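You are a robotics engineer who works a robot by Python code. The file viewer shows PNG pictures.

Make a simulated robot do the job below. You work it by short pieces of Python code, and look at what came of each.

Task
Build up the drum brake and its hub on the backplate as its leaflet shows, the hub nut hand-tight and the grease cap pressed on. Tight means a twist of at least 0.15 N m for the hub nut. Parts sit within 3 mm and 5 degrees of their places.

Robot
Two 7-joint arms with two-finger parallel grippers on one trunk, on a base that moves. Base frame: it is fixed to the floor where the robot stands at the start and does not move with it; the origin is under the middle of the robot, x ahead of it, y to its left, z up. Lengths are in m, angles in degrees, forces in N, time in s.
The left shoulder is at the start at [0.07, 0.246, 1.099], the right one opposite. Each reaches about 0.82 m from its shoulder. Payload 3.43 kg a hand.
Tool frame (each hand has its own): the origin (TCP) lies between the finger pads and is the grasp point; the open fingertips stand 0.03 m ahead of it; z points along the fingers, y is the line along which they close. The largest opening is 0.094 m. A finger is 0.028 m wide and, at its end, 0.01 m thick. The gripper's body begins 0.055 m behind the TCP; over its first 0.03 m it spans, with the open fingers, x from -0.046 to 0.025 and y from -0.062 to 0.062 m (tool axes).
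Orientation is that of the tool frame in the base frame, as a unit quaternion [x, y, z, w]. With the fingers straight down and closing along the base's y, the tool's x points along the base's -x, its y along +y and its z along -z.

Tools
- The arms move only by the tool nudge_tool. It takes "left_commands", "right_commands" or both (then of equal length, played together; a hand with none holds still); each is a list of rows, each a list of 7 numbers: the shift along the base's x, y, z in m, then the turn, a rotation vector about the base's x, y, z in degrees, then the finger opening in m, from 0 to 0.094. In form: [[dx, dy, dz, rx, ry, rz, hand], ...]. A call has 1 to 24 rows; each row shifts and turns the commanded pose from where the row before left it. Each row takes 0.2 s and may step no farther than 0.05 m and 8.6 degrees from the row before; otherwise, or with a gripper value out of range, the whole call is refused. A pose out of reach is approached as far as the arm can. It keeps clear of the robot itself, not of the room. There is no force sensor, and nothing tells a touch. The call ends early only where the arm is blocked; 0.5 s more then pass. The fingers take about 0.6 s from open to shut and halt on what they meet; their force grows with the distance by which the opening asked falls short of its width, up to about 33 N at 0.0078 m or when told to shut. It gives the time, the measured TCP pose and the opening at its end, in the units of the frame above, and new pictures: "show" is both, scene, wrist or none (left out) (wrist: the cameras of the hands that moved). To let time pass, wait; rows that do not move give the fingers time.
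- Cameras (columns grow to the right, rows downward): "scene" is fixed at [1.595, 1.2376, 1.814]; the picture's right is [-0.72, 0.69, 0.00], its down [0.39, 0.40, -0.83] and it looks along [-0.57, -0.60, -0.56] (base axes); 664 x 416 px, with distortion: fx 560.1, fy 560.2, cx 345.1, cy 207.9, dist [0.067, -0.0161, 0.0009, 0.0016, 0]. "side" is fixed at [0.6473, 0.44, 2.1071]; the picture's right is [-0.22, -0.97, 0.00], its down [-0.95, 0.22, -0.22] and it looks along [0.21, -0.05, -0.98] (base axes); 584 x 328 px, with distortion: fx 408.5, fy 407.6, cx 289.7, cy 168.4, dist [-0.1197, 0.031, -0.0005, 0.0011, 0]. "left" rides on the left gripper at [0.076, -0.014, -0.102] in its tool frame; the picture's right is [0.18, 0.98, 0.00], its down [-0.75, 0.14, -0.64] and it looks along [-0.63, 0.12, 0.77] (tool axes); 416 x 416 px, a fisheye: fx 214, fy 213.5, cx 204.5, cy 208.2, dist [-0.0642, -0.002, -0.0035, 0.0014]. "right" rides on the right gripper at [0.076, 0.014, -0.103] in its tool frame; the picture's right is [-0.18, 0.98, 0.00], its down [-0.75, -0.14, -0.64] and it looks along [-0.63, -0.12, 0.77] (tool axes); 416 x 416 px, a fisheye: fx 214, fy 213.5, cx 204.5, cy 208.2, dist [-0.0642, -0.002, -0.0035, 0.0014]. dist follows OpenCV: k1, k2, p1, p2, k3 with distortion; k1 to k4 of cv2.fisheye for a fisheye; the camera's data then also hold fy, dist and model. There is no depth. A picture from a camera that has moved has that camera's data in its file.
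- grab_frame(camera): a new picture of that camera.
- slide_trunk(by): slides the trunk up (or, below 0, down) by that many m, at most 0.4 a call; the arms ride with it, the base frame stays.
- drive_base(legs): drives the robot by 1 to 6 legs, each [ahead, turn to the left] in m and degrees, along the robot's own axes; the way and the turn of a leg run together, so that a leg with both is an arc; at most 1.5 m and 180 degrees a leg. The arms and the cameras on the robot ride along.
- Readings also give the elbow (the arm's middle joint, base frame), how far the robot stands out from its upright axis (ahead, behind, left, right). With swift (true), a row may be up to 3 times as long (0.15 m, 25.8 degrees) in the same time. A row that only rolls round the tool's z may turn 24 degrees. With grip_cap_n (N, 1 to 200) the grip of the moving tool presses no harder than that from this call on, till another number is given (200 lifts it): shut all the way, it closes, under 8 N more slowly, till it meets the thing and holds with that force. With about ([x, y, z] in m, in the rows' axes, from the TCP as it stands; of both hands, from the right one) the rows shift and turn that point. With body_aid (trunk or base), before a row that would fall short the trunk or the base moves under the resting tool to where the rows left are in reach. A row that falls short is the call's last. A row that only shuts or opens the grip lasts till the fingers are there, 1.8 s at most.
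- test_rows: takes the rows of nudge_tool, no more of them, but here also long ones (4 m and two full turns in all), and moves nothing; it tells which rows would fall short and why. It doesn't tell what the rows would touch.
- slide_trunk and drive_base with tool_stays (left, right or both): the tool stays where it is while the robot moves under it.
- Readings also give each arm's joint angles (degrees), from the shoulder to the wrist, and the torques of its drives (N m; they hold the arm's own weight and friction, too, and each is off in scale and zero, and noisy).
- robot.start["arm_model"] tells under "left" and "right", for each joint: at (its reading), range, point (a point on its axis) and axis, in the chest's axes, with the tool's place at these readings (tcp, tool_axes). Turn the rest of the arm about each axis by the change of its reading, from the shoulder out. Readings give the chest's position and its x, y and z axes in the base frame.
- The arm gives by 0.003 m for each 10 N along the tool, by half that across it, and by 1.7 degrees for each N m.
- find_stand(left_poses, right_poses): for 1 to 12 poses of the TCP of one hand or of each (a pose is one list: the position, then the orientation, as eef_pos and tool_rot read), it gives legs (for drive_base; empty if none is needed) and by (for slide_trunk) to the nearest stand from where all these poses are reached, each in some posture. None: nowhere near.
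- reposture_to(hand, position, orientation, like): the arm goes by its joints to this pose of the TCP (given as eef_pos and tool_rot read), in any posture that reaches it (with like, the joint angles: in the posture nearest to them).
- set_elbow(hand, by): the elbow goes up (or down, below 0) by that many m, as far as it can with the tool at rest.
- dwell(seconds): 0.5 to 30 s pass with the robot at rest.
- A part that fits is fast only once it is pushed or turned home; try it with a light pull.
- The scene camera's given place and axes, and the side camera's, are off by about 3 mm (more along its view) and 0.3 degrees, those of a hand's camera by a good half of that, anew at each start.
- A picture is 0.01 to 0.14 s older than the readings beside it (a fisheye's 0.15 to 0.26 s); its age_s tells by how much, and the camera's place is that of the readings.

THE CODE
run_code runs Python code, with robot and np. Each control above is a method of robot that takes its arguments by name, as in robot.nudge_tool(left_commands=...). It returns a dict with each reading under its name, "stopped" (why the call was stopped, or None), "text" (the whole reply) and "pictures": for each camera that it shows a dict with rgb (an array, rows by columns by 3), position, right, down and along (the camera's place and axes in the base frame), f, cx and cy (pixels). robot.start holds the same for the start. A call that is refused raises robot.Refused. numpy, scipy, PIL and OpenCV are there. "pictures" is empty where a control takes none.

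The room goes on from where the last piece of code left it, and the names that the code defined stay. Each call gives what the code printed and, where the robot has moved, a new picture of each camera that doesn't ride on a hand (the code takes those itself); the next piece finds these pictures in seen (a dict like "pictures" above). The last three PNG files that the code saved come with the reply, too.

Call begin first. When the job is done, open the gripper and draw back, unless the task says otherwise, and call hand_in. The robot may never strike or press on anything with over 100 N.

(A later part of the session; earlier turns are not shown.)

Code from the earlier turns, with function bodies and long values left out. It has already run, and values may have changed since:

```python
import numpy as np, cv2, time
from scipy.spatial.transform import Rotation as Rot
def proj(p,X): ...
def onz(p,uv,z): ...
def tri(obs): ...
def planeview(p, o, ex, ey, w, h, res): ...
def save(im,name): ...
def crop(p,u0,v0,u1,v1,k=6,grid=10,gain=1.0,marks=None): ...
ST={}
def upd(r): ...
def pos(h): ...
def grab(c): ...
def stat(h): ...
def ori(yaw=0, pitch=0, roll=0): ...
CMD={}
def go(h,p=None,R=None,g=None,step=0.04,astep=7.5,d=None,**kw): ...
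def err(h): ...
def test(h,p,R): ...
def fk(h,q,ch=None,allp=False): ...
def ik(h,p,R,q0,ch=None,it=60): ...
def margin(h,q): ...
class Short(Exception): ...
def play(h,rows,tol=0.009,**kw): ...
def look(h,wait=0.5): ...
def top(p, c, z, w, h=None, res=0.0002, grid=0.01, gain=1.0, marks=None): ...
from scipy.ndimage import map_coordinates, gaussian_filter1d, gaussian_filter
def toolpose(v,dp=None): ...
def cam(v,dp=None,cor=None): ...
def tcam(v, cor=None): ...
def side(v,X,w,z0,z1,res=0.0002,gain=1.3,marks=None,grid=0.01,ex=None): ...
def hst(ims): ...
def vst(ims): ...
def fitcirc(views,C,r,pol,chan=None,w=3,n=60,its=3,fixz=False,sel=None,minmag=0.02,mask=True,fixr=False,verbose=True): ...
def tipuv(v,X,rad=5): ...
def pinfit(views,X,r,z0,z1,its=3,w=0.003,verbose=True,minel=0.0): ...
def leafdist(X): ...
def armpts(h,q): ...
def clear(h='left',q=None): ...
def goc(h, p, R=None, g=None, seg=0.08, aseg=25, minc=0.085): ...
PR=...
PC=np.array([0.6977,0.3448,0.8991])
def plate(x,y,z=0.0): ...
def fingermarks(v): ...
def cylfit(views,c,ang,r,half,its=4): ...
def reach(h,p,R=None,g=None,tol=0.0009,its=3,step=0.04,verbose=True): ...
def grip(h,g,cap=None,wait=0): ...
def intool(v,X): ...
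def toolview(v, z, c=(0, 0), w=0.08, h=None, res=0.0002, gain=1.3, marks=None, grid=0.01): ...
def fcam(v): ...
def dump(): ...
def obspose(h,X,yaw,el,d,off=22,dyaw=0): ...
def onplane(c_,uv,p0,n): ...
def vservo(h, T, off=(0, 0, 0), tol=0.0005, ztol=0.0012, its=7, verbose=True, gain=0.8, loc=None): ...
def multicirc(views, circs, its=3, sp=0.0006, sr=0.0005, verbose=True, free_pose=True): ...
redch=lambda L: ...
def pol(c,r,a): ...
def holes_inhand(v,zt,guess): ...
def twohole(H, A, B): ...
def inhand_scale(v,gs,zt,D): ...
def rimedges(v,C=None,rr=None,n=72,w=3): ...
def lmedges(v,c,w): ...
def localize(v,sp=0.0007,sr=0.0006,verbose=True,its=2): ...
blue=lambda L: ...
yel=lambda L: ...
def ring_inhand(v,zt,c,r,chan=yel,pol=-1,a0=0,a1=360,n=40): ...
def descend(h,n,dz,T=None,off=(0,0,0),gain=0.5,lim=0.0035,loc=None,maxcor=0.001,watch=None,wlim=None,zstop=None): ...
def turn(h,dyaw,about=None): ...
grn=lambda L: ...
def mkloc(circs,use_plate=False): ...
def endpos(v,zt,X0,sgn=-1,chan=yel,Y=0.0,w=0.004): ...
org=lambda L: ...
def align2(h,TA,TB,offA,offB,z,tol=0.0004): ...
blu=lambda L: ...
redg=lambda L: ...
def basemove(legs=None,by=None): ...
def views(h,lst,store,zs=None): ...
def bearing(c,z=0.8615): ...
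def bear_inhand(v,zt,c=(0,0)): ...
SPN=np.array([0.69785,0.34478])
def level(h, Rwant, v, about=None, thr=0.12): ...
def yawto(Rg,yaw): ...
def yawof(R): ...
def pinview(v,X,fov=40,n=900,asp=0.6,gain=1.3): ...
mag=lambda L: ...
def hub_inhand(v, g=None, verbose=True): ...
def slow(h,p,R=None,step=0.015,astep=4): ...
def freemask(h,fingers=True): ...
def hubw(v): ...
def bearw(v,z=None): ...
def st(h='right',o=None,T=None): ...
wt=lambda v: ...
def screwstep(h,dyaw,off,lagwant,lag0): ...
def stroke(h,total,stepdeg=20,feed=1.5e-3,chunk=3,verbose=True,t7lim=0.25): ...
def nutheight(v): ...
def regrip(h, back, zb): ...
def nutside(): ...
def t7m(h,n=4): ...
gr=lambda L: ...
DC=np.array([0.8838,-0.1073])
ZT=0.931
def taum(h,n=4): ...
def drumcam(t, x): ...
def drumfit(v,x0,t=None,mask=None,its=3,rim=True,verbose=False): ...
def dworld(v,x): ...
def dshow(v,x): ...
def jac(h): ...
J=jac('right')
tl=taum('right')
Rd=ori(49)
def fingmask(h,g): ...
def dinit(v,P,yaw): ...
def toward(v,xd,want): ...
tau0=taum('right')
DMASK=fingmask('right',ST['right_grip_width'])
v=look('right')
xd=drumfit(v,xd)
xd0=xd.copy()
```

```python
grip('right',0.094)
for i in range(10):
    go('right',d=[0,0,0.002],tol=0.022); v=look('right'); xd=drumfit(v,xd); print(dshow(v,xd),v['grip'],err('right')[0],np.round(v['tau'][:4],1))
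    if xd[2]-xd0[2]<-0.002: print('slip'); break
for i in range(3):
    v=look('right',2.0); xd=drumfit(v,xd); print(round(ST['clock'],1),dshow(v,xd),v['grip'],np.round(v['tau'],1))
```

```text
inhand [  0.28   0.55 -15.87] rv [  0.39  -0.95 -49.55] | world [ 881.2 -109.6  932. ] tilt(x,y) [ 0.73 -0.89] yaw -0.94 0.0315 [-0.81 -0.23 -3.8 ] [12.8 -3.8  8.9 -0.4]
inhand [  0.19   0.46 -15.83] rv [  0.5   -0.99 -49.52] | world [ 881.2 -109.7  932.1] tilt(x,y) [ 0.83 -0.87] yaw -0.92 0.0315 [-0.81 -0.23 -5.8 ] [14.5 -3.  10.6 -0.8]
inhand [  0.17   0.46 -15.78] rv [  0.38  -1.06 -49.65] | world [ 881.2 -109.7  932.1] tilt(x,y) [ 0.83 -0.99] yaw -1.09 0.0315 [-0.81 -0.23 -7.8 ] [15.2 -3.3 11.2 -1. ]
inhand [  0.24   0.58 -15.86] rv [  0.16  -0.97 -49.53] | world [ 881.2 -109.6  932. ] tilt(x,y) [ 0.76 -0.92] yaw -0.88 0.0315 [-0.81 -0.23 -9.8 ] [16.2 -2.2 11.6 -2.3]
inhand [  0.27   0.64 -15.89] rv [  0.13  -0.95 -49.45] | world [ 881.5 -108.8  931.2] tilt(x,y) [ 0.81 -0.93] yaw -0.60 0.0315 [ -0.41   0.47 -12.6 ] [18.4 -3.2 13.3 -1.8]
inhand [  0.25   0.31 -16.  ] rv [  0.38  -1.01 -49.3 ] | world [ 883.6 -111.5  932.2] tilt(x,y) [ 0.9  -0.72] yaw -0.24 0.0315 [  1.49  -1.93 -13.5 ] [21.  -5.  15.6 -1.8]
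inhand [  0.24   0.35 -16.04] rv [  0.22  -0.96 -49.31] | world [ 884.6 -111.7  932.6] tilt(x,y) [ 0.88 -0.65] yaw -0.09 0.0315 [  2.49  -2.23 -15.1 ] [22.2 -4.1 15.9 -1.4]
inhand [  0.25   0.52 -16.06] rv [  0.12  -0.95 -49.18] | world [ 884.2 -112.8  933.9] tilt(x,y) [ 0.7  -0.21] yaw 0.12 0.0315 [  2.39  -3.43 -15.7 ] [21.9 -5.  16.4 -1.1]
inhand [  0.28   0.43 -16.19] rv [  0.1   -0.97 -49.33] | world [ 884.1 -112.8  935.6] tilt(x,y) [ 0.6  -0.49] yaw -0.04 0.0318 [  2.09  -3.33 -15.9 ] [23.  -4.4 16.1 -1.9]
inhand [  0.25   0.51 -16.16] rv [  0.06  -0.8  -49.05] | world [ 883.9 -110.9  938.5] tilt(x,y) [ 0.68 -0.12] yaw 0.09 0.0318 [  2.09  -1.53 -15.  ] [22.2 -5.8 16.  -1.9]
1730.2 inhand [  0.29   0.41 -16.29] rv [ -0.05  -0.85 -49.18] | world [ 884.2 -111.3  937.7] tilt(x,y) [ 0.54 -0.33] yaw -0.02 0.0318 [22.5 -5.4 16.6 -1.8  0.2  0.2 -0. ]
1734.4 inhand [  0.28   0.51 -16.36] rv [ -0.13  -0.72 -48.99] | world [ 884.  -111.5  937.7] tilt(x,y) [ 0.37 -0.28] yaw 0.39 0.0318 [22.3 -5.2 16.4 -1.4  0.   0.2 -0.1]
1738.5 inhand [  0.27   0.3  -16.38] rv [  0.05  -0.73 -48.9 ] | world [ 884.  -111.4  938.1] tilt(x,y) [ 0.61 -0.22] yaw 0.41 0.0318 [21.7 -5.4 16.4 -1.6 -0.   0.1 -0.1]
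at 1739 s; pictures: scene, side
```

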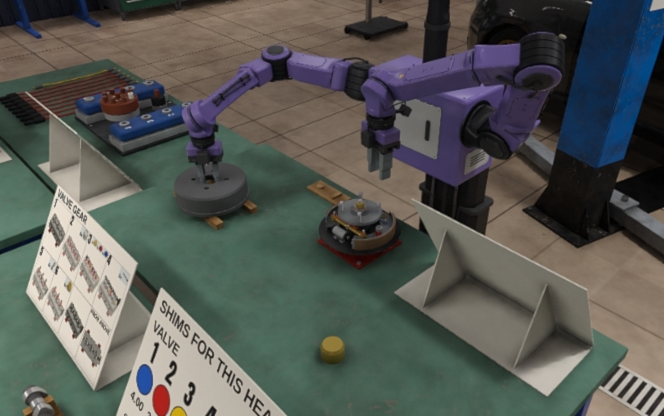

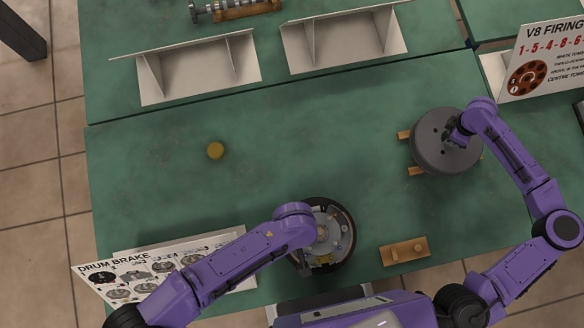

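```python
def quick(h):
    p=grab(h); p['t']=ST['clock']; return p
res=[]
for cap in (28,25,22,19,16,13):
    grip('right',0.094,cap=cap); upd(robot.dwell(seconds=0.8)); v=look('right',0); 
    xd=drumfit(v,xd); print(cap,round(ST['clock'],1),dshow(v,xd),v['grip'],np.round(v['tau'][:4],1))
    if xd[2]<-0.018: break
grip('right',0.094,cap=200); v=look('right'); xd=drumfit(v,xd); print(round(ST['clock'],1),dshow(v,xd),v['grip'],np.round(v['tau'][:4],1))
```

```text
28 1743.6 inhand [  0.23   0.63 -16.38] rv [ -0.25  -0.82 -48.9 ] | world [ 884.6 -111.8  938.3] tilt(x,y) [ 0.35 -0.46] yaw 0.36 0.0318 [22.7 -6.  16.7 -1.2]
25 1747.7 inhand [  0.29   0.54 -16.56] rv [ -0.21  -0.74 -49.01] | world [ 885.1 -111.6  938.2] tilt(x,y) [ 0.22 -0.4 ] yaw 0.21 0.0318 [22.1 -5.6 16.5 -1.8]
22 1751.5 inhand [  0.29   0.34 -16.57] rv [ -0.21  -0.62 -48.88] | world [ 883.5 -113.4  937.2] tilt(x,y) [ 0.53 -0.23] yaw 0.33 0.0318 [22.5 -6.1 16.4 -1.6]
19 1756.6 inhand [  0.32   0.46 -16.65] rv [ -0.27  -0.7  -48.87] | world [ 883.8 -112.7  937.6] tilt(x,y) [ 0.31 -0.3 ] yaw 0.46 0.0318 [22.4 -6.  16.2 -1.6]
16 1760.8 inhand [  0.27   0.43 -16.69] rv [ -0.29  -0.56 -48.89] | world [ 883.6 -112.3  937.1] tilt(x,y) [ 0.1 -0.3] yaw 0.47 0.0318 [22.9 -6.4 16.  -1.9]
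13 1764.9 inhand [  0.29   0.45 -16.77] rv [ -0.33  -0.63 -48.83] | world [ 883.9 -112.2  937. ] tilt(x,y) [ 0.17 -0.23] yaw 0.47 0.0318 [22.4 -5.7 16.6 -1.8]
1768.5 inhand [  0.28   0.33 -16.74] rv [ -0.22  -0.53 -48.56] | world [ 884.2 -112.2  937.8] tilt(x,y) [ 0.2  -0.36] yaw 0.66 0.0319 [22.6 -5.8 16.4 -1.1]
at 1769 s; pictures: scene, side
```

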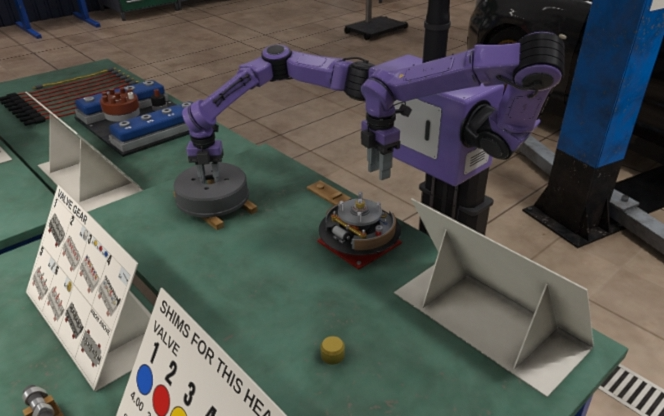

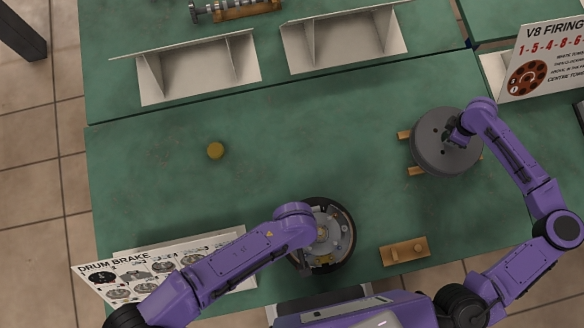

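```python
for g in (0.0385,0.0375,0.0367,0.036,0.0353,0.0346):
    play('right',[[0,0,0,0,0,0,g]],tol=0.025); upd(robot.dwell(seconds=0.8)); v=look('right',0); 
    xd=drumfit(v,xd); print(g,round(ST['clock'],1),dshow(v,xd),v['grip'],np.round(v['tau'][:4],1))
    if xd[2]<-0.018: break
play('right',[[0,0,0,0,0,0,0.094]],tol=0.025); v=look('right'); xd=drumfit(v,xd); print(round(ST['clock'],1),dshow(v,xd),v['grip'],np.round(v['tau'][:4],1))
for i in range(8):
    upd(robot.dwell(seconds=0.5)); print(round(ST['clock'],2),err('right'))
```

```text
0.0385 1776.7 inhand [  0.25   0.41 -16.89] rv [ -0.36  -0.58 -48.37] | world [ 883.8 -112.   937.8] tilt(x,y) [-0.13 -0.43] yaw 0.91 0.0316 [22.4 -5.5 16.7 -1.4]
0.0375 1784.1 inhand [  0.27   0.44 -16.97] rv [ -0.46  -0.37 -48.43] | world [ 883.6 -112.5  937.7] tilt(x,y) [ 0.13 -0.32] yaw 0.99 0.0316 [22.4 -5.7 16.4 -1.6]
0.0367 1791.8 inhand [  0.25   0.4  -17.01] rv [ -0.46  -0.32 -48.13] | world [ 884.  -112.   936.8] tilt(x,y) [-0.03 -0.29] yaw 1.22 0.0316 [22.5 -5.5 16.5 -1.6]
0.036 1797.8 inhand [  0.3    0.41 -17.17] rv [ -0.55  -0.41 -48.15] | world [ 884.  -111.9  936.6] tilt(x,y) [-0.06 -0.41] yaw 1.20 0.0316 [22.3 -5.  16.4 -1.7]
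0.0353 1799.6 inhand [ -0.24   0.03 -21.45] rv [ -0.52  -0.86 -45.26] | world [ 883.8 -112.8  932.7] tilt(x,y) [ 0.2 -0.7] yaw 4.04 0.0329 [22.4 -5.4 16.7 -1.6]
1805.9 inhand [ -0.2   -0.01 -21.65] rv [ -0.45  -1.07 -45.17] | world [ 883.8 -112.7  932.3] tilt(x,y) [ 0.56 -0.76] yaw 3.88 0.033 [22.  -6.2 16.1 -1.5]
1808.5 (array([  1.89,  -2.93, -15.7 ]), array([0.42, 0.19, 0.29]))
1809.0 (array([  1.89,  -1.43, -15.  ]), array([0.31, 0.14, 0.29]))
1809.6 (array([  2.19,  -1.73, -15.4 ]), array([0.58, 0.39, 0.29]))
1810.2 (array([  2.79,  -3.23, -14.9 ]), array([0.16, 0.2 , 0.29]))
1810.8 (array([  2.39,  -3.33, -15.2 ]), array([0.58, 0.39, 0.29]))
1811.4 (array([  2.29,  -3.63, -14.9 ]), array([0.16, 0.2 , 0.29]))
1811.9 (array([  2.29,  -2.83, -15.  ]), array([0.37, 0.29, 0.03]))
1812.5 (array([  2.59,  -3.03, -14.8 ]), array([0.11, 0.3 , 0.13]))
at 1813 s; pictures: scene, side
```

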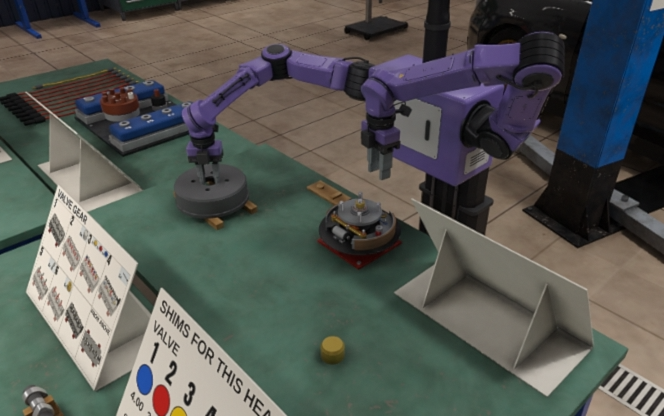

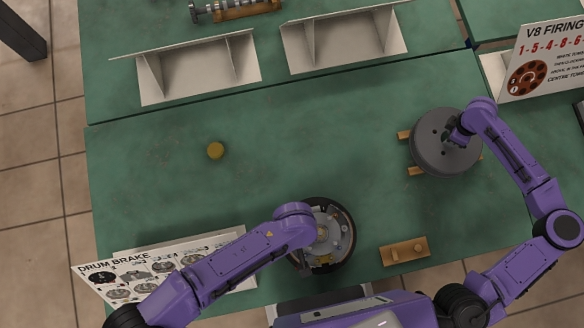

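```python
for i in range(7):
    go('right',d=[0,0,-0.002],tol=0.025); t=ST['right_joint torques']; print(err('right')[0],np.round(t[:4],1))
    if t[0]<11: break
print(grip('right',0.022,wait=1))
DMASK=fingmask('right',0.022)
v=look('right'); xd=drumfit(v,xd); print(dshow(v,xd),err('right'),np.round(v['tau'],1))
for yaw,el in [(-135,10),(-150,10),(-120,10),(-135,20),(-165,15)]:
    p,R=obspose('left',np.r_[SPN,0.93],yaw,el,0.34,off=15)
    q,ok=ik('left',p,R,ST['left_joint angles']); print(yaw,el,p,ok,np.round(q),margin('left',q).min().round(),clear('left',q))
```

```text
[  2.89  -2.63 -12.9 ] [22.4 -5.4 16.3 -1.7]
[  2.59  -2.93 -11.3 ] [20.3 -4.8 15.1 -1. ]
[ 2.79 -2.63 -9.3 ] [18.5 -4.8 13.7 -0.5]
[ 2.39 -2.33 -7.3 ] [16.6 -4.4 11.6  0. ]
[ 2.39 -2.33 -5.3 ] [15.1 -4.4 10.9 -0. ]
[ 2.39 -2.33 -3.3 ] [14.  -4.2 10.2  0.6]
[ 2.39 -2.33 -1.3 ] [12.  -4.5  8.8  1.6]
0.0228
inhand [  0.46  -3.73 -21.32] rv [  0.    -0.93 -45.01] | world [ 884.  -111.2  933. ] tilt(x,y) [ 0.82 -0.74] yaw 4.26 (array([-1.31,  0.67, -1.4 ]), array([ 0.26, -0.01,  0.29])) [10.1 -2.5  7.3 -0.8  0.   0.1 -0. ]
-135 10 [0.8554 0.4824 1.0149] True [  88.   38.   75.   71.   15. -116.  -70.] 48.0 (0.055, 0.239)
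-150 10 [0.8856 0.4369 1.0149] True [  85.   15.   78.   42.   34. -149.  -56.] 15.0 (0.049, 0.288)
-120 10 [0.8144 0.5185 1.0149] True [ 97.  57.  65.  93.   8. -93. -78.] 51.0 (0.05, 0.181)
-135 20 [0.8427 0.4697 1.0499] True [  95.   42.   76.   82.    5. -108.  -66.] 56.0 (0.09, 0.205)
-165 15 [0.8952 0.383  1.0328] False [  54.  -23.  147.   13.  160. -164.  172.] 0.0 (0.089, 0.318)
at 1824 s; pictures: scene, side
```

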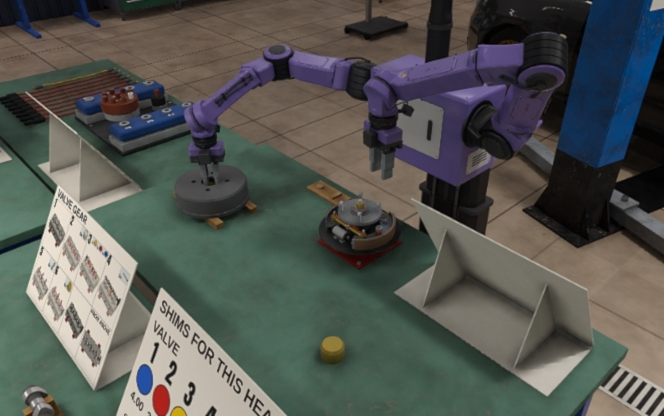

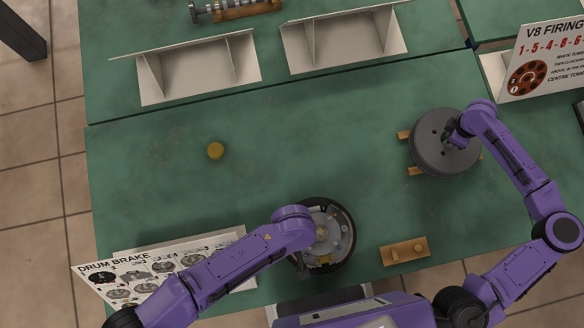

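```python
pL,RL=obspose('left',np.r_[SPN,0.935],-135,20,0.36,off=15); print(pL)
try:
    goc('left',[0.80,0.45,1.14],ori(-75))
    goc('left',[0.86,0.48,1.13],ori(-135,15))
    print(clear(),ST['left_elbow'])
    goc('left',pL+[0,0,0.04],RL); print(clear(),ST['left_elbow'])
    goc('left',pL,RL)
except Short: print('short')
print(clear(),ST['left_elbow']); stat('left')
vl=look('left'); localize(vl)
save(hst([vl['rgb'],side(vl,SPN,0.28,0.84,1.03,0.0004,gain=1.3)]),'a.png')
```

```text
[0.856  0.483  1.0617]
(0.156, 0.207) [0.6729, 0.7675, 1.2815]
(0.108, 0.2) [0.6839, 0.7747, 1.2182]
(0.091, 0.207) [0.6824, 0.772, 1.2065]
left [0.8563 0.4839 1.0599] rv [ -63.8  -26.6 -122.2] grip 0.0363 J [93.1, 43.1, 80.2, 80.5, 4.8, -112.3, -63.6] stopped None
loc left [ 0.09  0.11 -0.96] sd [0.45 0.47 0.41] n [25, 10, 5] res [np.float64(-0.01), np.float64(-0.47), np.float64(-1.55)]
at 1835 s; pictures: scene, side, a.png
```

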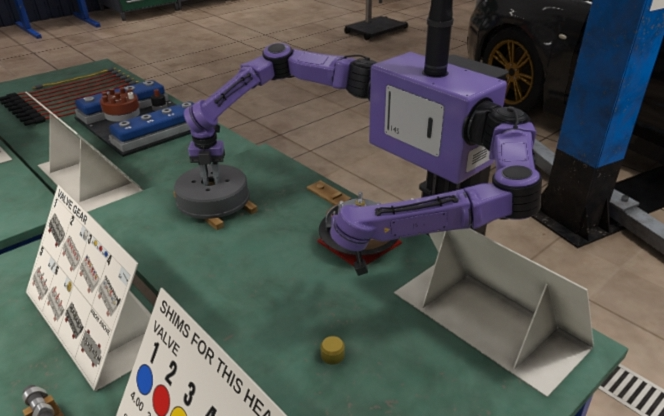

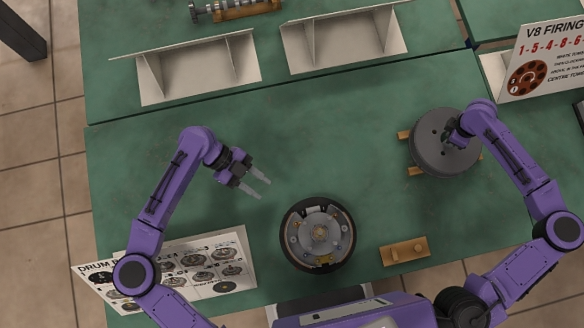

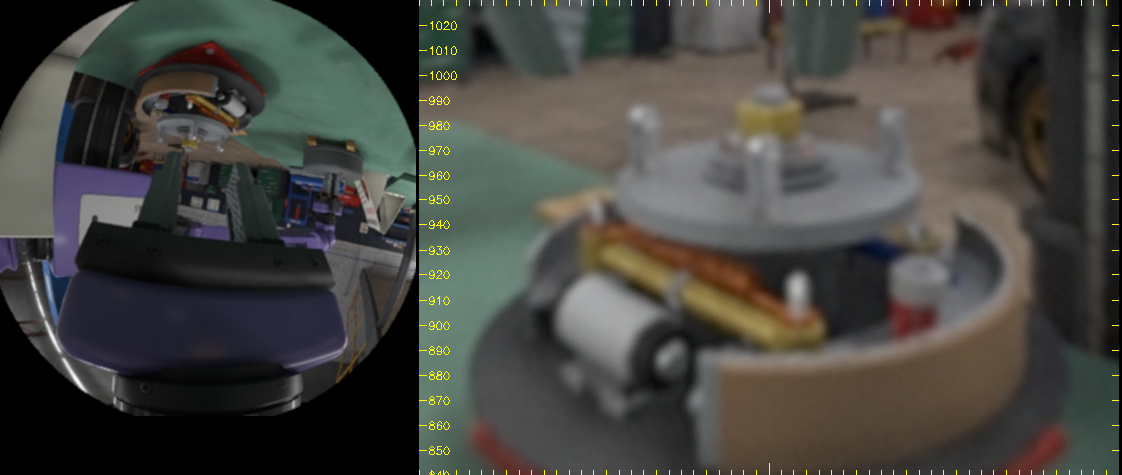

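```python
grip('left',0.094)
for zt in (-0.017,-0.017):
    d=toward(v,xd,[0,0.0002,zt]); P,R=dworld(v,xd); go('right',d=d,step=0.012); v=look('right'); xd=drumfit(v,dinit(v,P,4.2)); print(dshow(v,xd),err('right')[0])
for g in (0.029,0.094): print(g,grip('right',g,cap=200,wait=1))
DMASK=fingmask('right',ST['right_grip_width'])
v=look('right'); xd=drumfit(v,xd); xd0=xd.copy(); print('REF',dshow(v,xd),err('right'),np.round(v['tau'],1)); vref=v
play('right',[[0,0,0.003,0,0,0,0.094]]*7,tol=0.025)
for i in range(3):
    v=look('right',2.0); xd=drumfit(v,xd); print(round(ST['clock'],1),dshow(v,xd),v['grip'],err('right')[0],np.round(v['tau'],1))
```

```text
inhand [ -0.61   1.06 -17.06] rv [  0.12  -1.04 -45.08] | world [ 882.8 -113.   931.8] tilt(x,y) [ 0.94 -0.85] yaw 4.29 [-1.48 -1.14 -2.46]
inhand [  0.33   0.38 -16.84] rv [ -0.06  -1.03 -45.11] | world [ 883.8 -112.1  933.3] tilt(x,y) [ 0.74 -0.94] yaw 4.21 [-0.54 -0.64 -1.2 ]
0.029 0.029
0.094 0.0328
REF inhand [ -0.17  -0.12 -17.44] rv [ -0.09  -1.08 -45.16] | world [ 884.1 -112.4  933.1] tilt(x,y) [ 0.83 -0.96] yaw 3.94 (array([-0.34, -0.24, -0.8 ]), array([ 0.41, -0.07,  0.03])) [10.  -1.2  6.8 -1.3 -0.3 -0.1 -0.1]
1852.3 inhand [ -0.2   -0.14 -17.5 ] rv [ -0.01  -0.97 -45.12] | world [ 887.2 -115.6  940.9] tilt(x,y) [ 0.62 -0.6 ] yaw 4.07 0.0328 [  2.86  -3.34 -13.9 ] [23.  -4.6 16.1 -1.1  0.   0.2 -0.1]
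1856.4 inhand [ -0.15   0.03 -17.52] rv [ -0.13  -1.07 -45.08] | world [ 887.1 -114.8  940.7] tilt(x,y) [ 0.7  -0.66] yaw 4.12 0.0328 [  2.86  -2.74 -14.1 ] [22.9 -4.2 16.9 -1.6 -0.2  0.2 -0. ]
1859.8 inhand [ -0.23  -0.02 -17.49] rv [  0.01  -1.05 -45.11] | world [ 887.2 -114.8  941. ] tilt(x,y) [ 0.75 -0.35] yaw 3.91 0.0328 [  3.06  -2.64 -13.8 ] [22.8 -6.  16.8 -2.4  0.   0.  -0.1]
at 1860 s; pictures: scene, side
```

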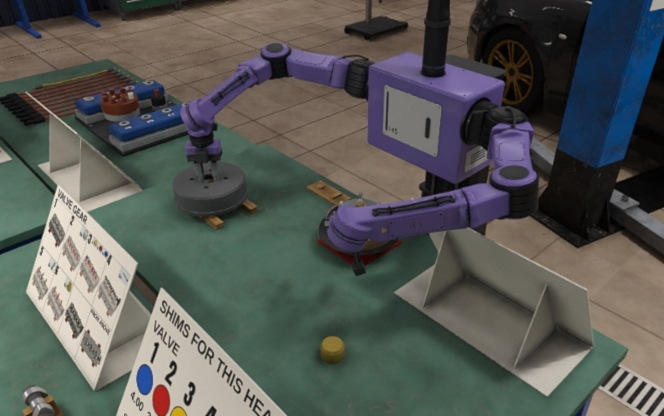

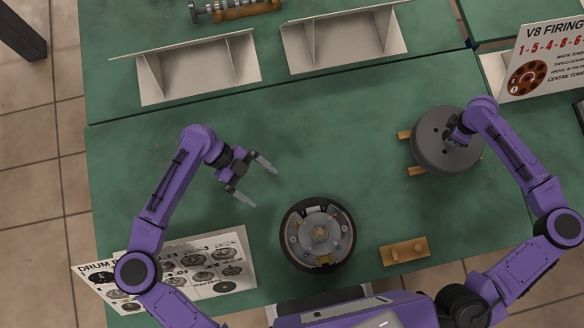

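```python
def smooth(h,p,R=None,vmax=0.014,tol=0.025):
    c=CMD[h]; R=c['R'] if R is None else R; dp=np.asarray(p,float)-c['p']; rv=(R*c['R'].inv()).as_rotvec(degrees=True)
    n=int(max(2,np.ceil(np.linalg.norm(dp)/vmax*1.5),np.ceil(np.linalg.norm(rv)/2)))
    if n>24: print('long',n); n=24
    s=np.linspace(0,1,n+1); s=3*s*s-2*s**3; ds=np.diff(s)
    return play(h,[list(dp*k)+list(rv*k)+[c['g']] for k in ds],tol=tol)
smooth('right',CMD['right']['p']+[0,0,0.04])
smooth('right',[0.82,0.06,1.09],ori(44))
v=look('right'); xd=drumfit(v,xd); print(round(ST['clock'],1),dshow(v,xd),v['grip'],err('right'),np.round(v['tau'],1)); stat('right')
print(test('right',np.r_[SPN,1.12],ori(44)), test('right',np.r_[SPN,1.0],ori(44)))
```

```text
1870.5 inhand [ -0.54  -0.1  -17.47] rv [  0.24  -1.35 -44.84] | world [ 822.8   58.2 1059.2] tilt(x,y) [ 0.84 -0.6 ] yaw -0.70 0.0328 (array([  3.3,  -1.4, -13.3]), array([ 0.17,  0.19, -0.06])) [19.5 -5.7 15.6 -4.2  0.1  0.2 -0.1]
right [0.8233 0.0586 1.0767] rv [ 0.2  0.1 43.9] grip 0.0328 J [122.8, 68.3, 65.6, 116.0, -40.8, -110.6, 36.5] stopped None
every row is in reach every row is in reach
at 1873 s; pictures: scene, side
```

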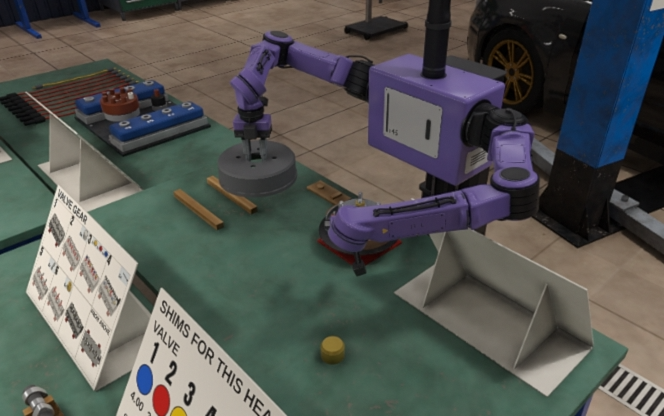

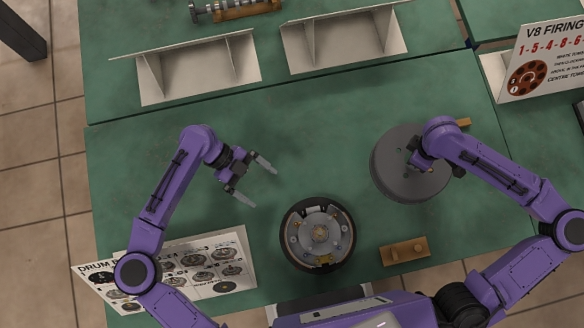

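```python
sc=seen['scene']; sd=seen['side']
print(ST['chest position'])
for z in (1.05,1.1,1.15): print('bottom corners',z,onz(sc,np.array([[460,175],[371,137]]),z))
print(tri([(sc,(372,63)),(sd,(402,293))]))
save(hst([crop(sc,350,40,520,210,3,20),crop(sd,230,220,450,328,3,20)]),'a.png')
```

```text
[0.3827, 0.3503, 1.1963]
bottom corners 1.05 [[0.4848 0.5183 1.05  ]
 [0.4955 0.1997 1.05  ]]
bottom corners 1.1 [[0.5575 0.5654 1.1   ]
 [0.5674 0.2677 1.1   ]]
bottom corners 1.15 [[0.6301 0.6124 1.15  ]
 [0.6394 0.3356 1.15  ]]
(array([0.5363, 0.2396, 1.2962]), [array([1.6, 0.2]), array([ 1.2, -1.8])])
at 1873 s; pictures: a.png
```

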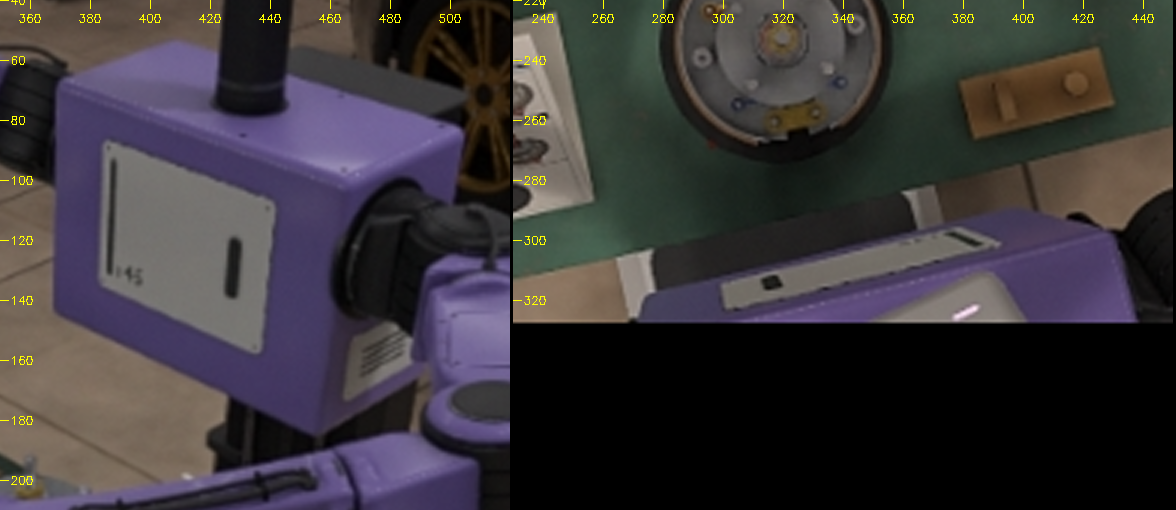

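```python
smooth('right',[0.80,0.125,1.12])
smooth('right',[SPN[0]-0.002,SPN[1],1.12],vmax=0.016)
v=look('right'); xd=drumfit(v,xd); print(round(ST['clock'],1),dshow(v,xd),v['grip'],err('right'),np.round(v['tau'],1)); stat('right')
vl=look('left',0)
save(vst([hst([v['rgb'],vl['rgb']]),side(vl,SPN,0.28,0.86,1.12,0.00035,gain=1.3)]),'a.png')
```

```text
1884.6 inhand [ -0.3   -0.25 -17.7 ] rv [  0.22  -1.37 -45.34] | world [ 697.   343.7 1089.6] tilt(x,y) [ 0.86 -0.88] yaw -1.29 0.0328 (array([  1.25,  -0.78, -12.7 ]), array([0.32, 0.13, 0.05])) [ 16.2   7.3  13.2 -10.6   0.2   0.1  -0. ]
right [0.6971 0.344  1.1073] rv [ 0.4  0.  44. ] grip 0.0328 J [127.3, 23.7, 77.7, 121.8, -31.5, -90.9, 72.9] stopped None
at 1887 s; pictures: scene, side, a.png
```

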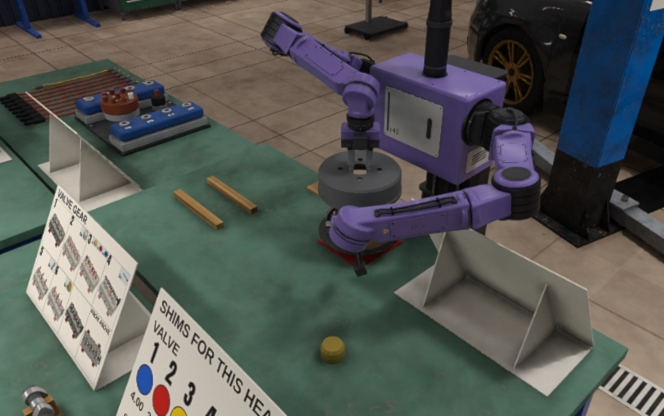

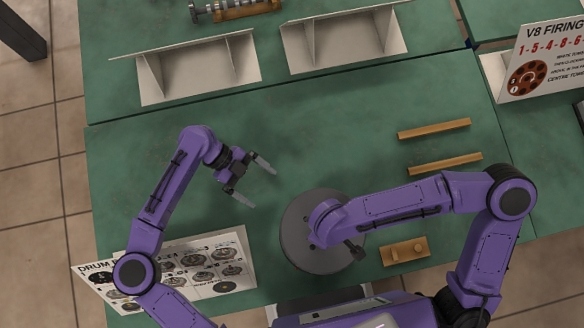

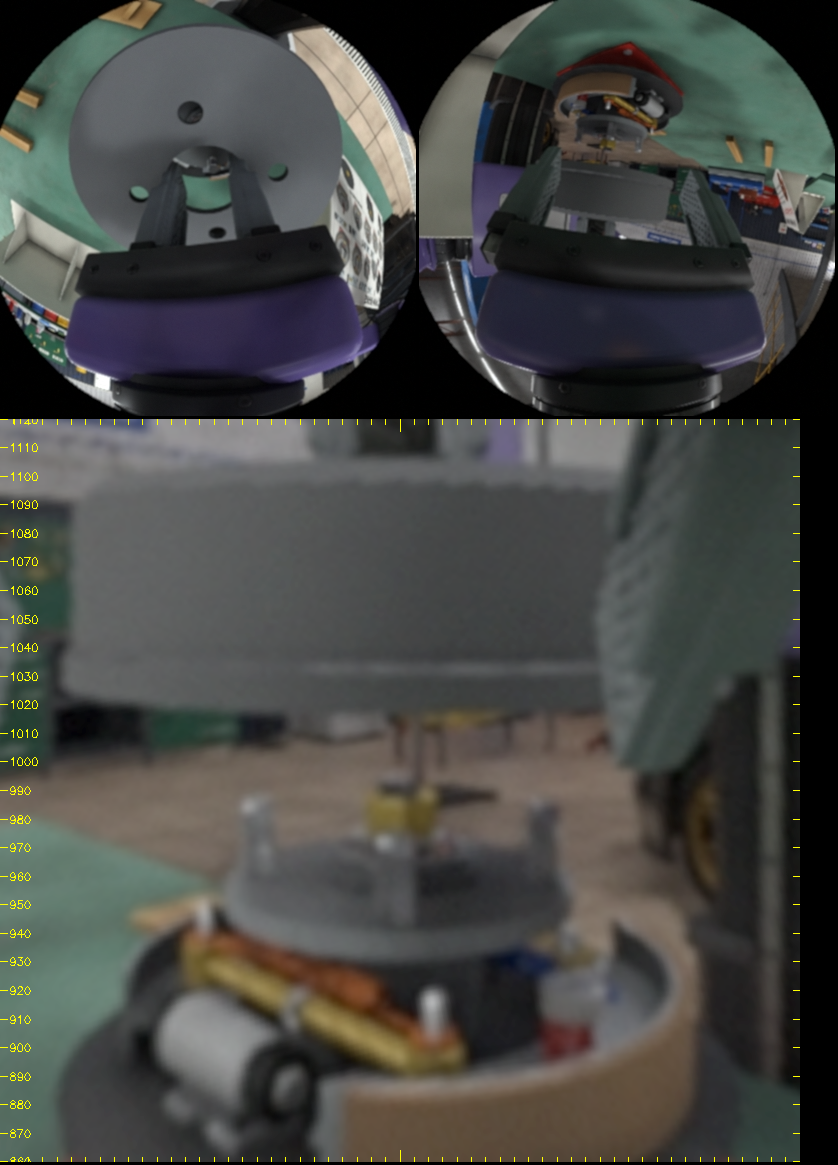

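```python
smooth('right',CMD['right']['p']+[0.0005,0.0008,-0.083],ori(44.3),vmax=0.008)
v=look('right'); vl=look('left',0); xd=drumfit(v,xd); print(round(ST['clock'],1),dshow(v,xd),v['grip'],err('right'),np.round(v['tau'],1)); stat('right')
STUD=[np.r_[SPN+0.05*np.array([np.cos(np.radians(44.1+90*k)),np.sin(np.radians(44.1+90*k))]),0.986] for k in range(4)]
def thru(v):
    c_=cam(v)
    a=top(c_,SPN,0.9935,0.05,0.05,0.00012,gain=1.8,marks=[(SPN[0],SPN[1],0.008)])
    b=top(c_,STUD[2],0.986,0.03,0.05,0.00012,gain=1.8,marks=[(STUD[2][0],STUD[2][1],0.0055)])
    return hst([a,b])
save(vst([thru(v),side(vl,SPN,0.28,0.86,1.03,0.00035,gain=1.3)]),'a.png')
```

```text
1893.4 inhand [ -0.29   0.02 -17.65] rv [  0.01  -1.14 -45.12] | world [ 696.3  345.6 1006.6] tilt(x,y) [ 0.35 -0.78] yaw -0.70 0.0328 (array([  0.25,   0.22, -12.8 ]), array([-0.15,  0.06,  0.01])) [16.4  7.  13.6 -6.9  0.1  0.1 -0.2]
right [0.6966 0.3458 1.0242] rv [-0.1  0.1 44.3] grip 0.0328 J [119.5, 20.4, 70.8, 124.8, -47.5, -81.3, 74.4] stopped None
at 1894 s; pictures: scene, side, a.png
```

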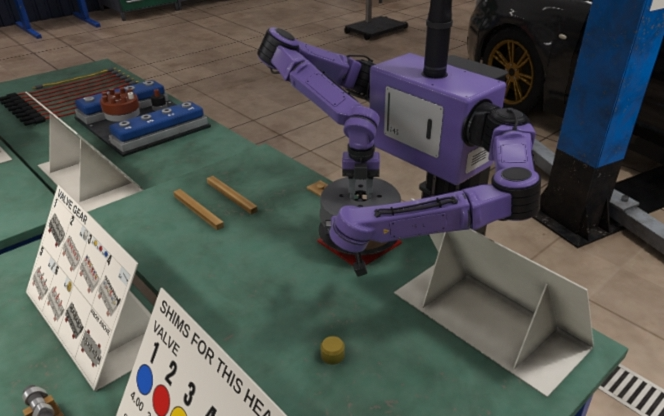

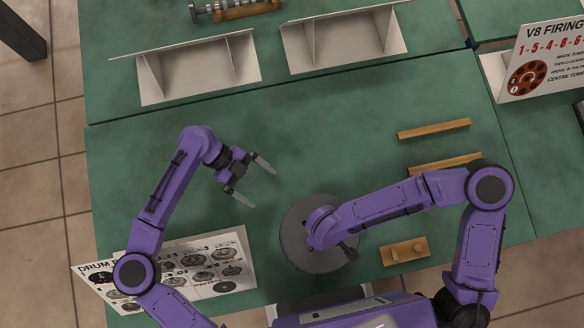

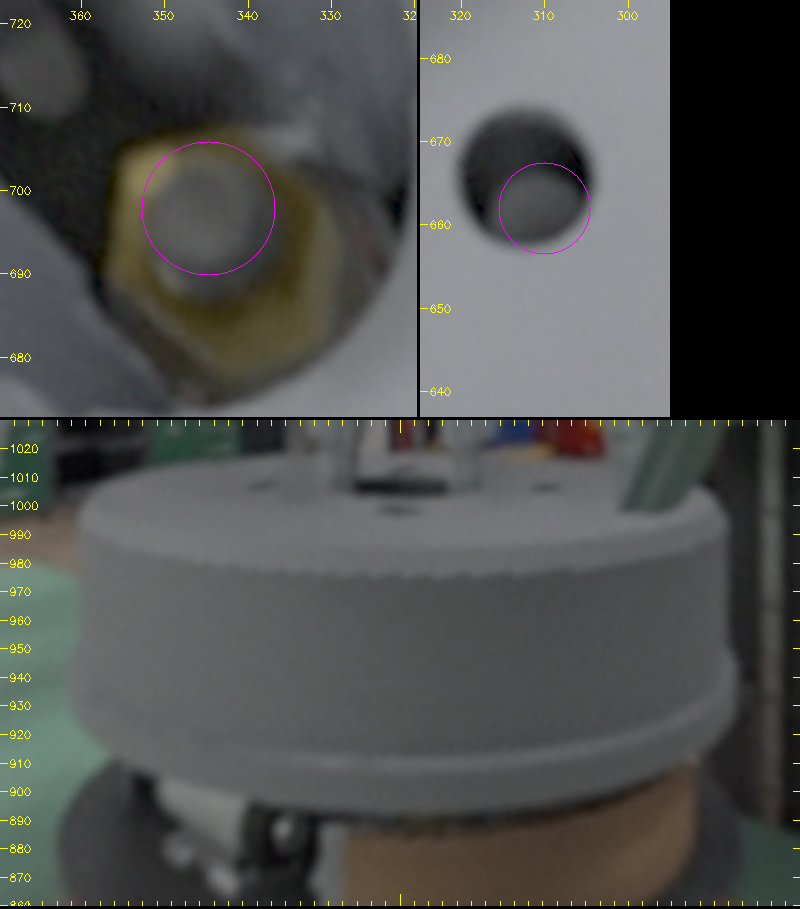

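```python
def silh(vl,C,r,z0,z1,chan=None):
    # lateral offset of a vertical cylinder's two silhouettes (mm, + = picture right)
    c_=cam(vl); d=np.asarray(C[:2])-c_['position'][:2]; dist=np.linalg.norm(d); d/=dist
    ang=np.arcsin(r/dist); L=np.sqrt(dist**2-r*r); out=[]
    for s in(1,-1):
        dd=Rot.from_euler('z',s*ang).apply(np.r_[d,0]); X=np.r_[c_['position'][:2]+dd[:2]*L,(z0+z1)/2]; ex=np.array([dd[1],-dd[0],0])
        im=planeview(c_,X,ex,[0,0,-1],0.016,z1-z0,0.0001).astype(float).mean(0)
        G=np.linalg.norm(gaussian_filter1d(im,5,axis=0,order=1),axis=1); a=(np.arange(len(G))-(len(G)-1)/2)*0.1
        out.append(a[15:-15][G[15:-15].argmax()])
    return np.round(out,2)
def nutc(v):
    c_=cam(v); best=None
    im=planeview(c_,np.r_[SPN,0.9935],[1,0,0],[0,1,0],0.03,0.03,0.0001).astype(float)
    y=(im[...,0]+im[...,1])/2-im[...,2]; y/=im.mean(2)+10
    G=np.hypot(*np.gradient(gaussian_filter(y,3)))
    return y
for i in range(3):
    vl=look('left',0.5); print('wall',silh(vl,SPN,0.108,0.965,0.992),'lip',silh(vl,SPN,0.111,0.944,0.951),'plate',silh(vl,PC,PR,0.896,0.899), pos('right'))
c_=cam(vl); d=SPN-c_['position'][:2]; dist=np.linalg.norm(d); d/=dist; ims=[]
ang=np.arcsin(0.108/dist); L=np.sqrt(dist**2-0.108**2)
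for s in (1,-1):
    dd=Rot.from_euler('z',s*ang).apply(np.r_[d,0])[:2]; X=c_['position'][:2]+dd*L
    ims.append(side(vl,X,0.05,0.88,1.02,0.0002,gain=1.6))
ims.append(top(c_,SPN,0.8991,0.28,0.28,0.0004,gain=1.5,grid=0.04,marks=[(PC[0],PC[1],PR)]))
save(hst(ims),'a.png')
```

```text
wall [1.15 1.15] lip [1.15 0.65] plate [-0.25 -0.95] [0.6971 0.3462 1.0242]
wall [1.55 1.35] lip [2.55 0.65] plate [ 0.55 -1.15] [0.6969 0.3455 1.025 ]
wall [1.55 1.65] lip [1.75 1.35] plate [ 0.35 -0.65] [0.6966 0.3457 1.0249]
at 1898 s; pictures: scene, side, a.png
```

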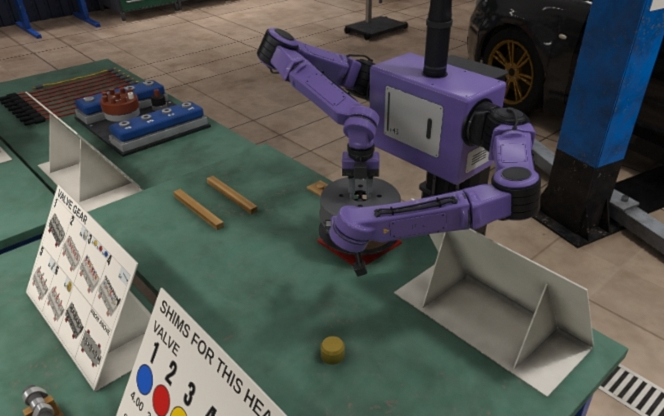

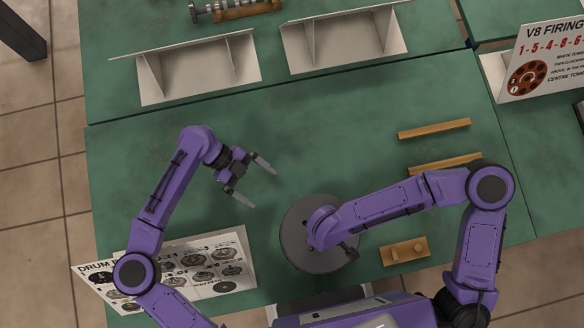

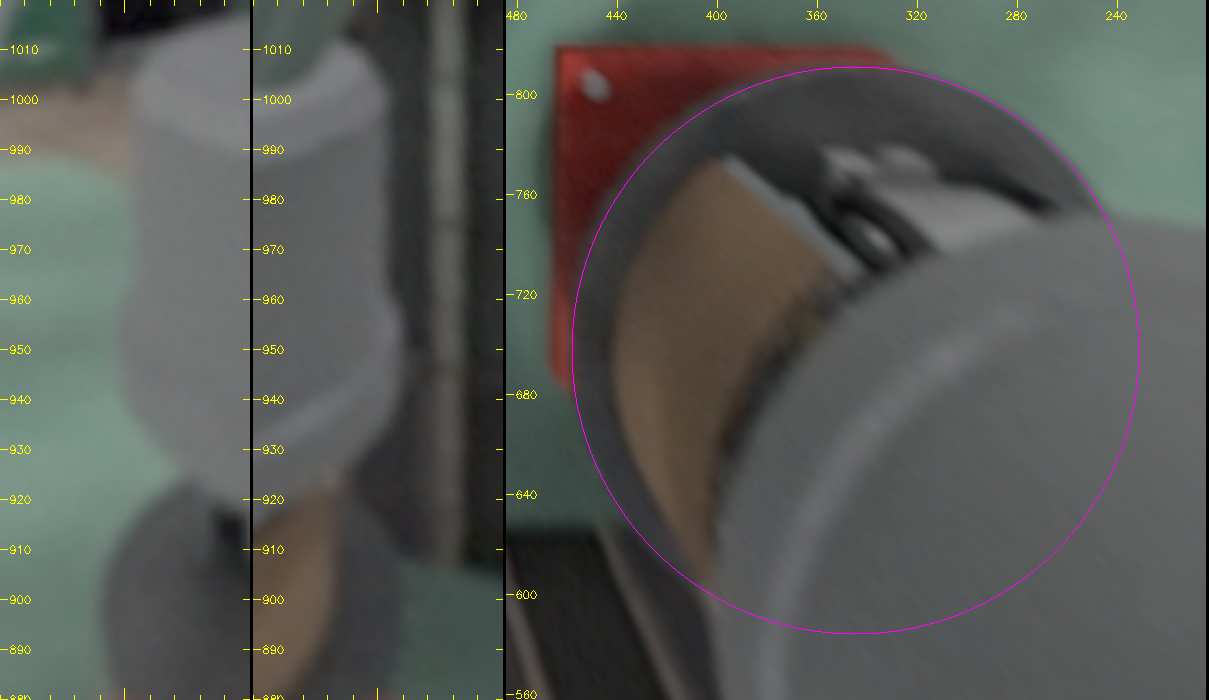

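```python
def dstep(d,show=True):
    global v,vl,xd
    play('right',[list(np.asarray(d,float)/2)+[0,0,0,0.094]]*2,tol=0.025); v=look('right'); vl=look('left',0); p1=pos('right'); xd=drumfit(v,xd); zt=p1[2]-0.019
    print('tcp',np.round((p1-np.r_[SPN,0])*1000,1),'lag',err('right')[0][2],'inh',np.round(xd[:3]*1000,1),np.round(np.degrees(xd[3:]),1),'wall',silh(vl,SPN,0.108,zt-0.04,zt-0.013),np.round(v['tau'][:4],1),v['grip'])
dstep([0.0009,-0.0009,-0.003]); dstep([0,0,-0.003]); dstep([0,0,-0.002])
save(vst([thru(v),side(vl,SPN,0.28,0.86,1.03,0.00035,gain=1.3)]),'a.png'); print(dshow(v,xd))
```

```text
tcp [   0.9   -1.1 1021.4] lag -12.6 inh [ -0.3   0.1 -17.7] [  0.   -1.  -45.1] wall [-1.25 -0.85] [16.8  5.9 13.7 -5.6] 0.0328
tcp [   1.    -0.9 1018.3] lag -12.7 inh [ -0.3   0.  -17.7] [ -0.   -1.  -45.2] wall [-0.05 -0.25] [16.8  5.7 13.3 -6.5] 0.0328
tcp [   1.8    0.3 1017.3] lag -11.7 inh [ -0.3  -0.  -17.8] [  0.1  -1.1 -45.1] wall [-0.25 -0.05] [16.2  6.8 13.8 -6.7] 0.0328
inhand [ -0.31  -0.04 -17.77] rv [  0.1   -1.12 -45.13] | world [699.3 344.9 999.5] tilt(x,y) [ 0.61 -0.73] yaw -0.43
at 1910 s; pictures: scene, side, a.png
```

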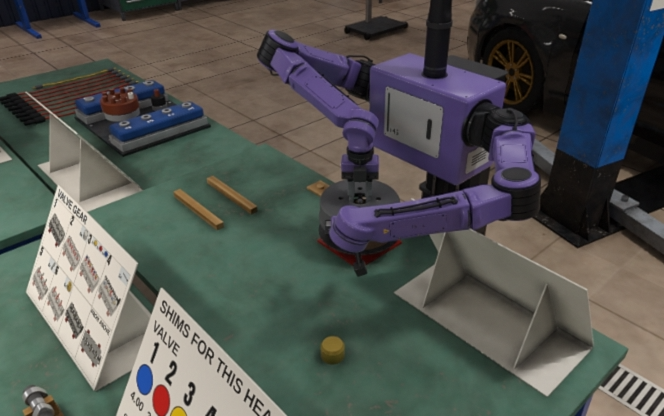

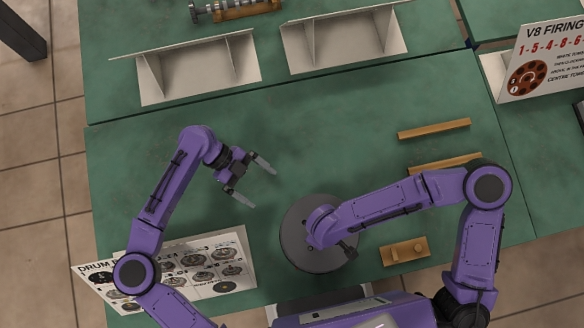

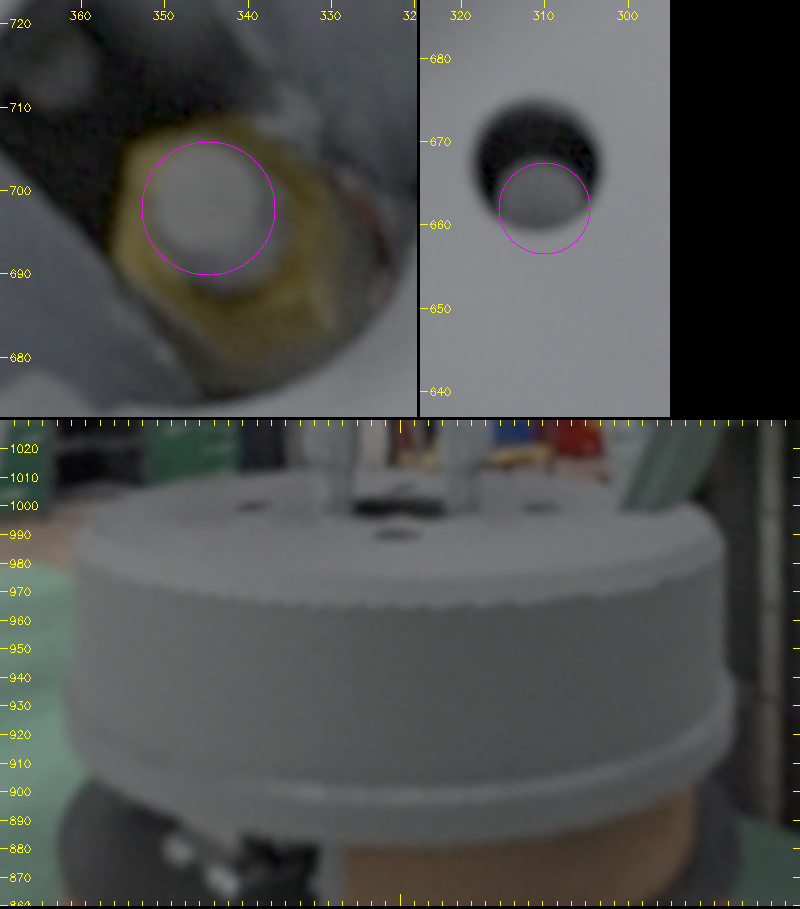

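```python
play('right',[[-0.0007,0.0001,-0.001,0,0,-0.3,0.094]],tol=0.025)
for i in range(4):
    dstep([0,0,-0.002])
    if err('right')[0][2]>-9.5: print('contact'); break
save(vst([thru(v),side(vl,SPN,0.28,0.86,1.03,0.00035,gain=1.3)]),'a.png'); print(dshow(v,xd))
```

```text
tcp [  -0.3   -0.2 1015.1] lag -10.9 inh [ -0.3   0.1 -17.8] [ -0.   -1.1 -45.2] wall [ 0.25 -0.65] [16.6  5.7 13.6 -6.5] 0.0328
tcp [  -0.2   -1.4 1011.3] lag -12.7 inh [ -0.3   0.2 -17.8] [ -0.1  -1.1 -45.2] wall [ 0.05 -0.35] [16.8  7.1 13.3 -5.6] 0.0328
tcp [   0.5    0.8 1009.4] lag -12.6 inh [ -0.3   0.1 -17.9] [  0.   -1.2 -45.3] wall [-0.35 -0.05] [17.2  6.2 13.6 -6.2] 0.0328
tcp [   0.6   -0.2 1007.4] lag -12.6 inh [ -0.3   0.1 -17.9] [ -0.1  -1.1 -45.6] wall [-0.15 -0.05] [17.1  6.  13.6 -5.1] 0.0328
inhand [ -0.31   0.1  -17.86] rv [ -0.09  -1.13 -45.57] | world [698.1 344.5 989.5] tilt(x,y) [ 0.42 -1.07] yaw -1.45
at 1929 s; pictures: scene, side, a.png
```

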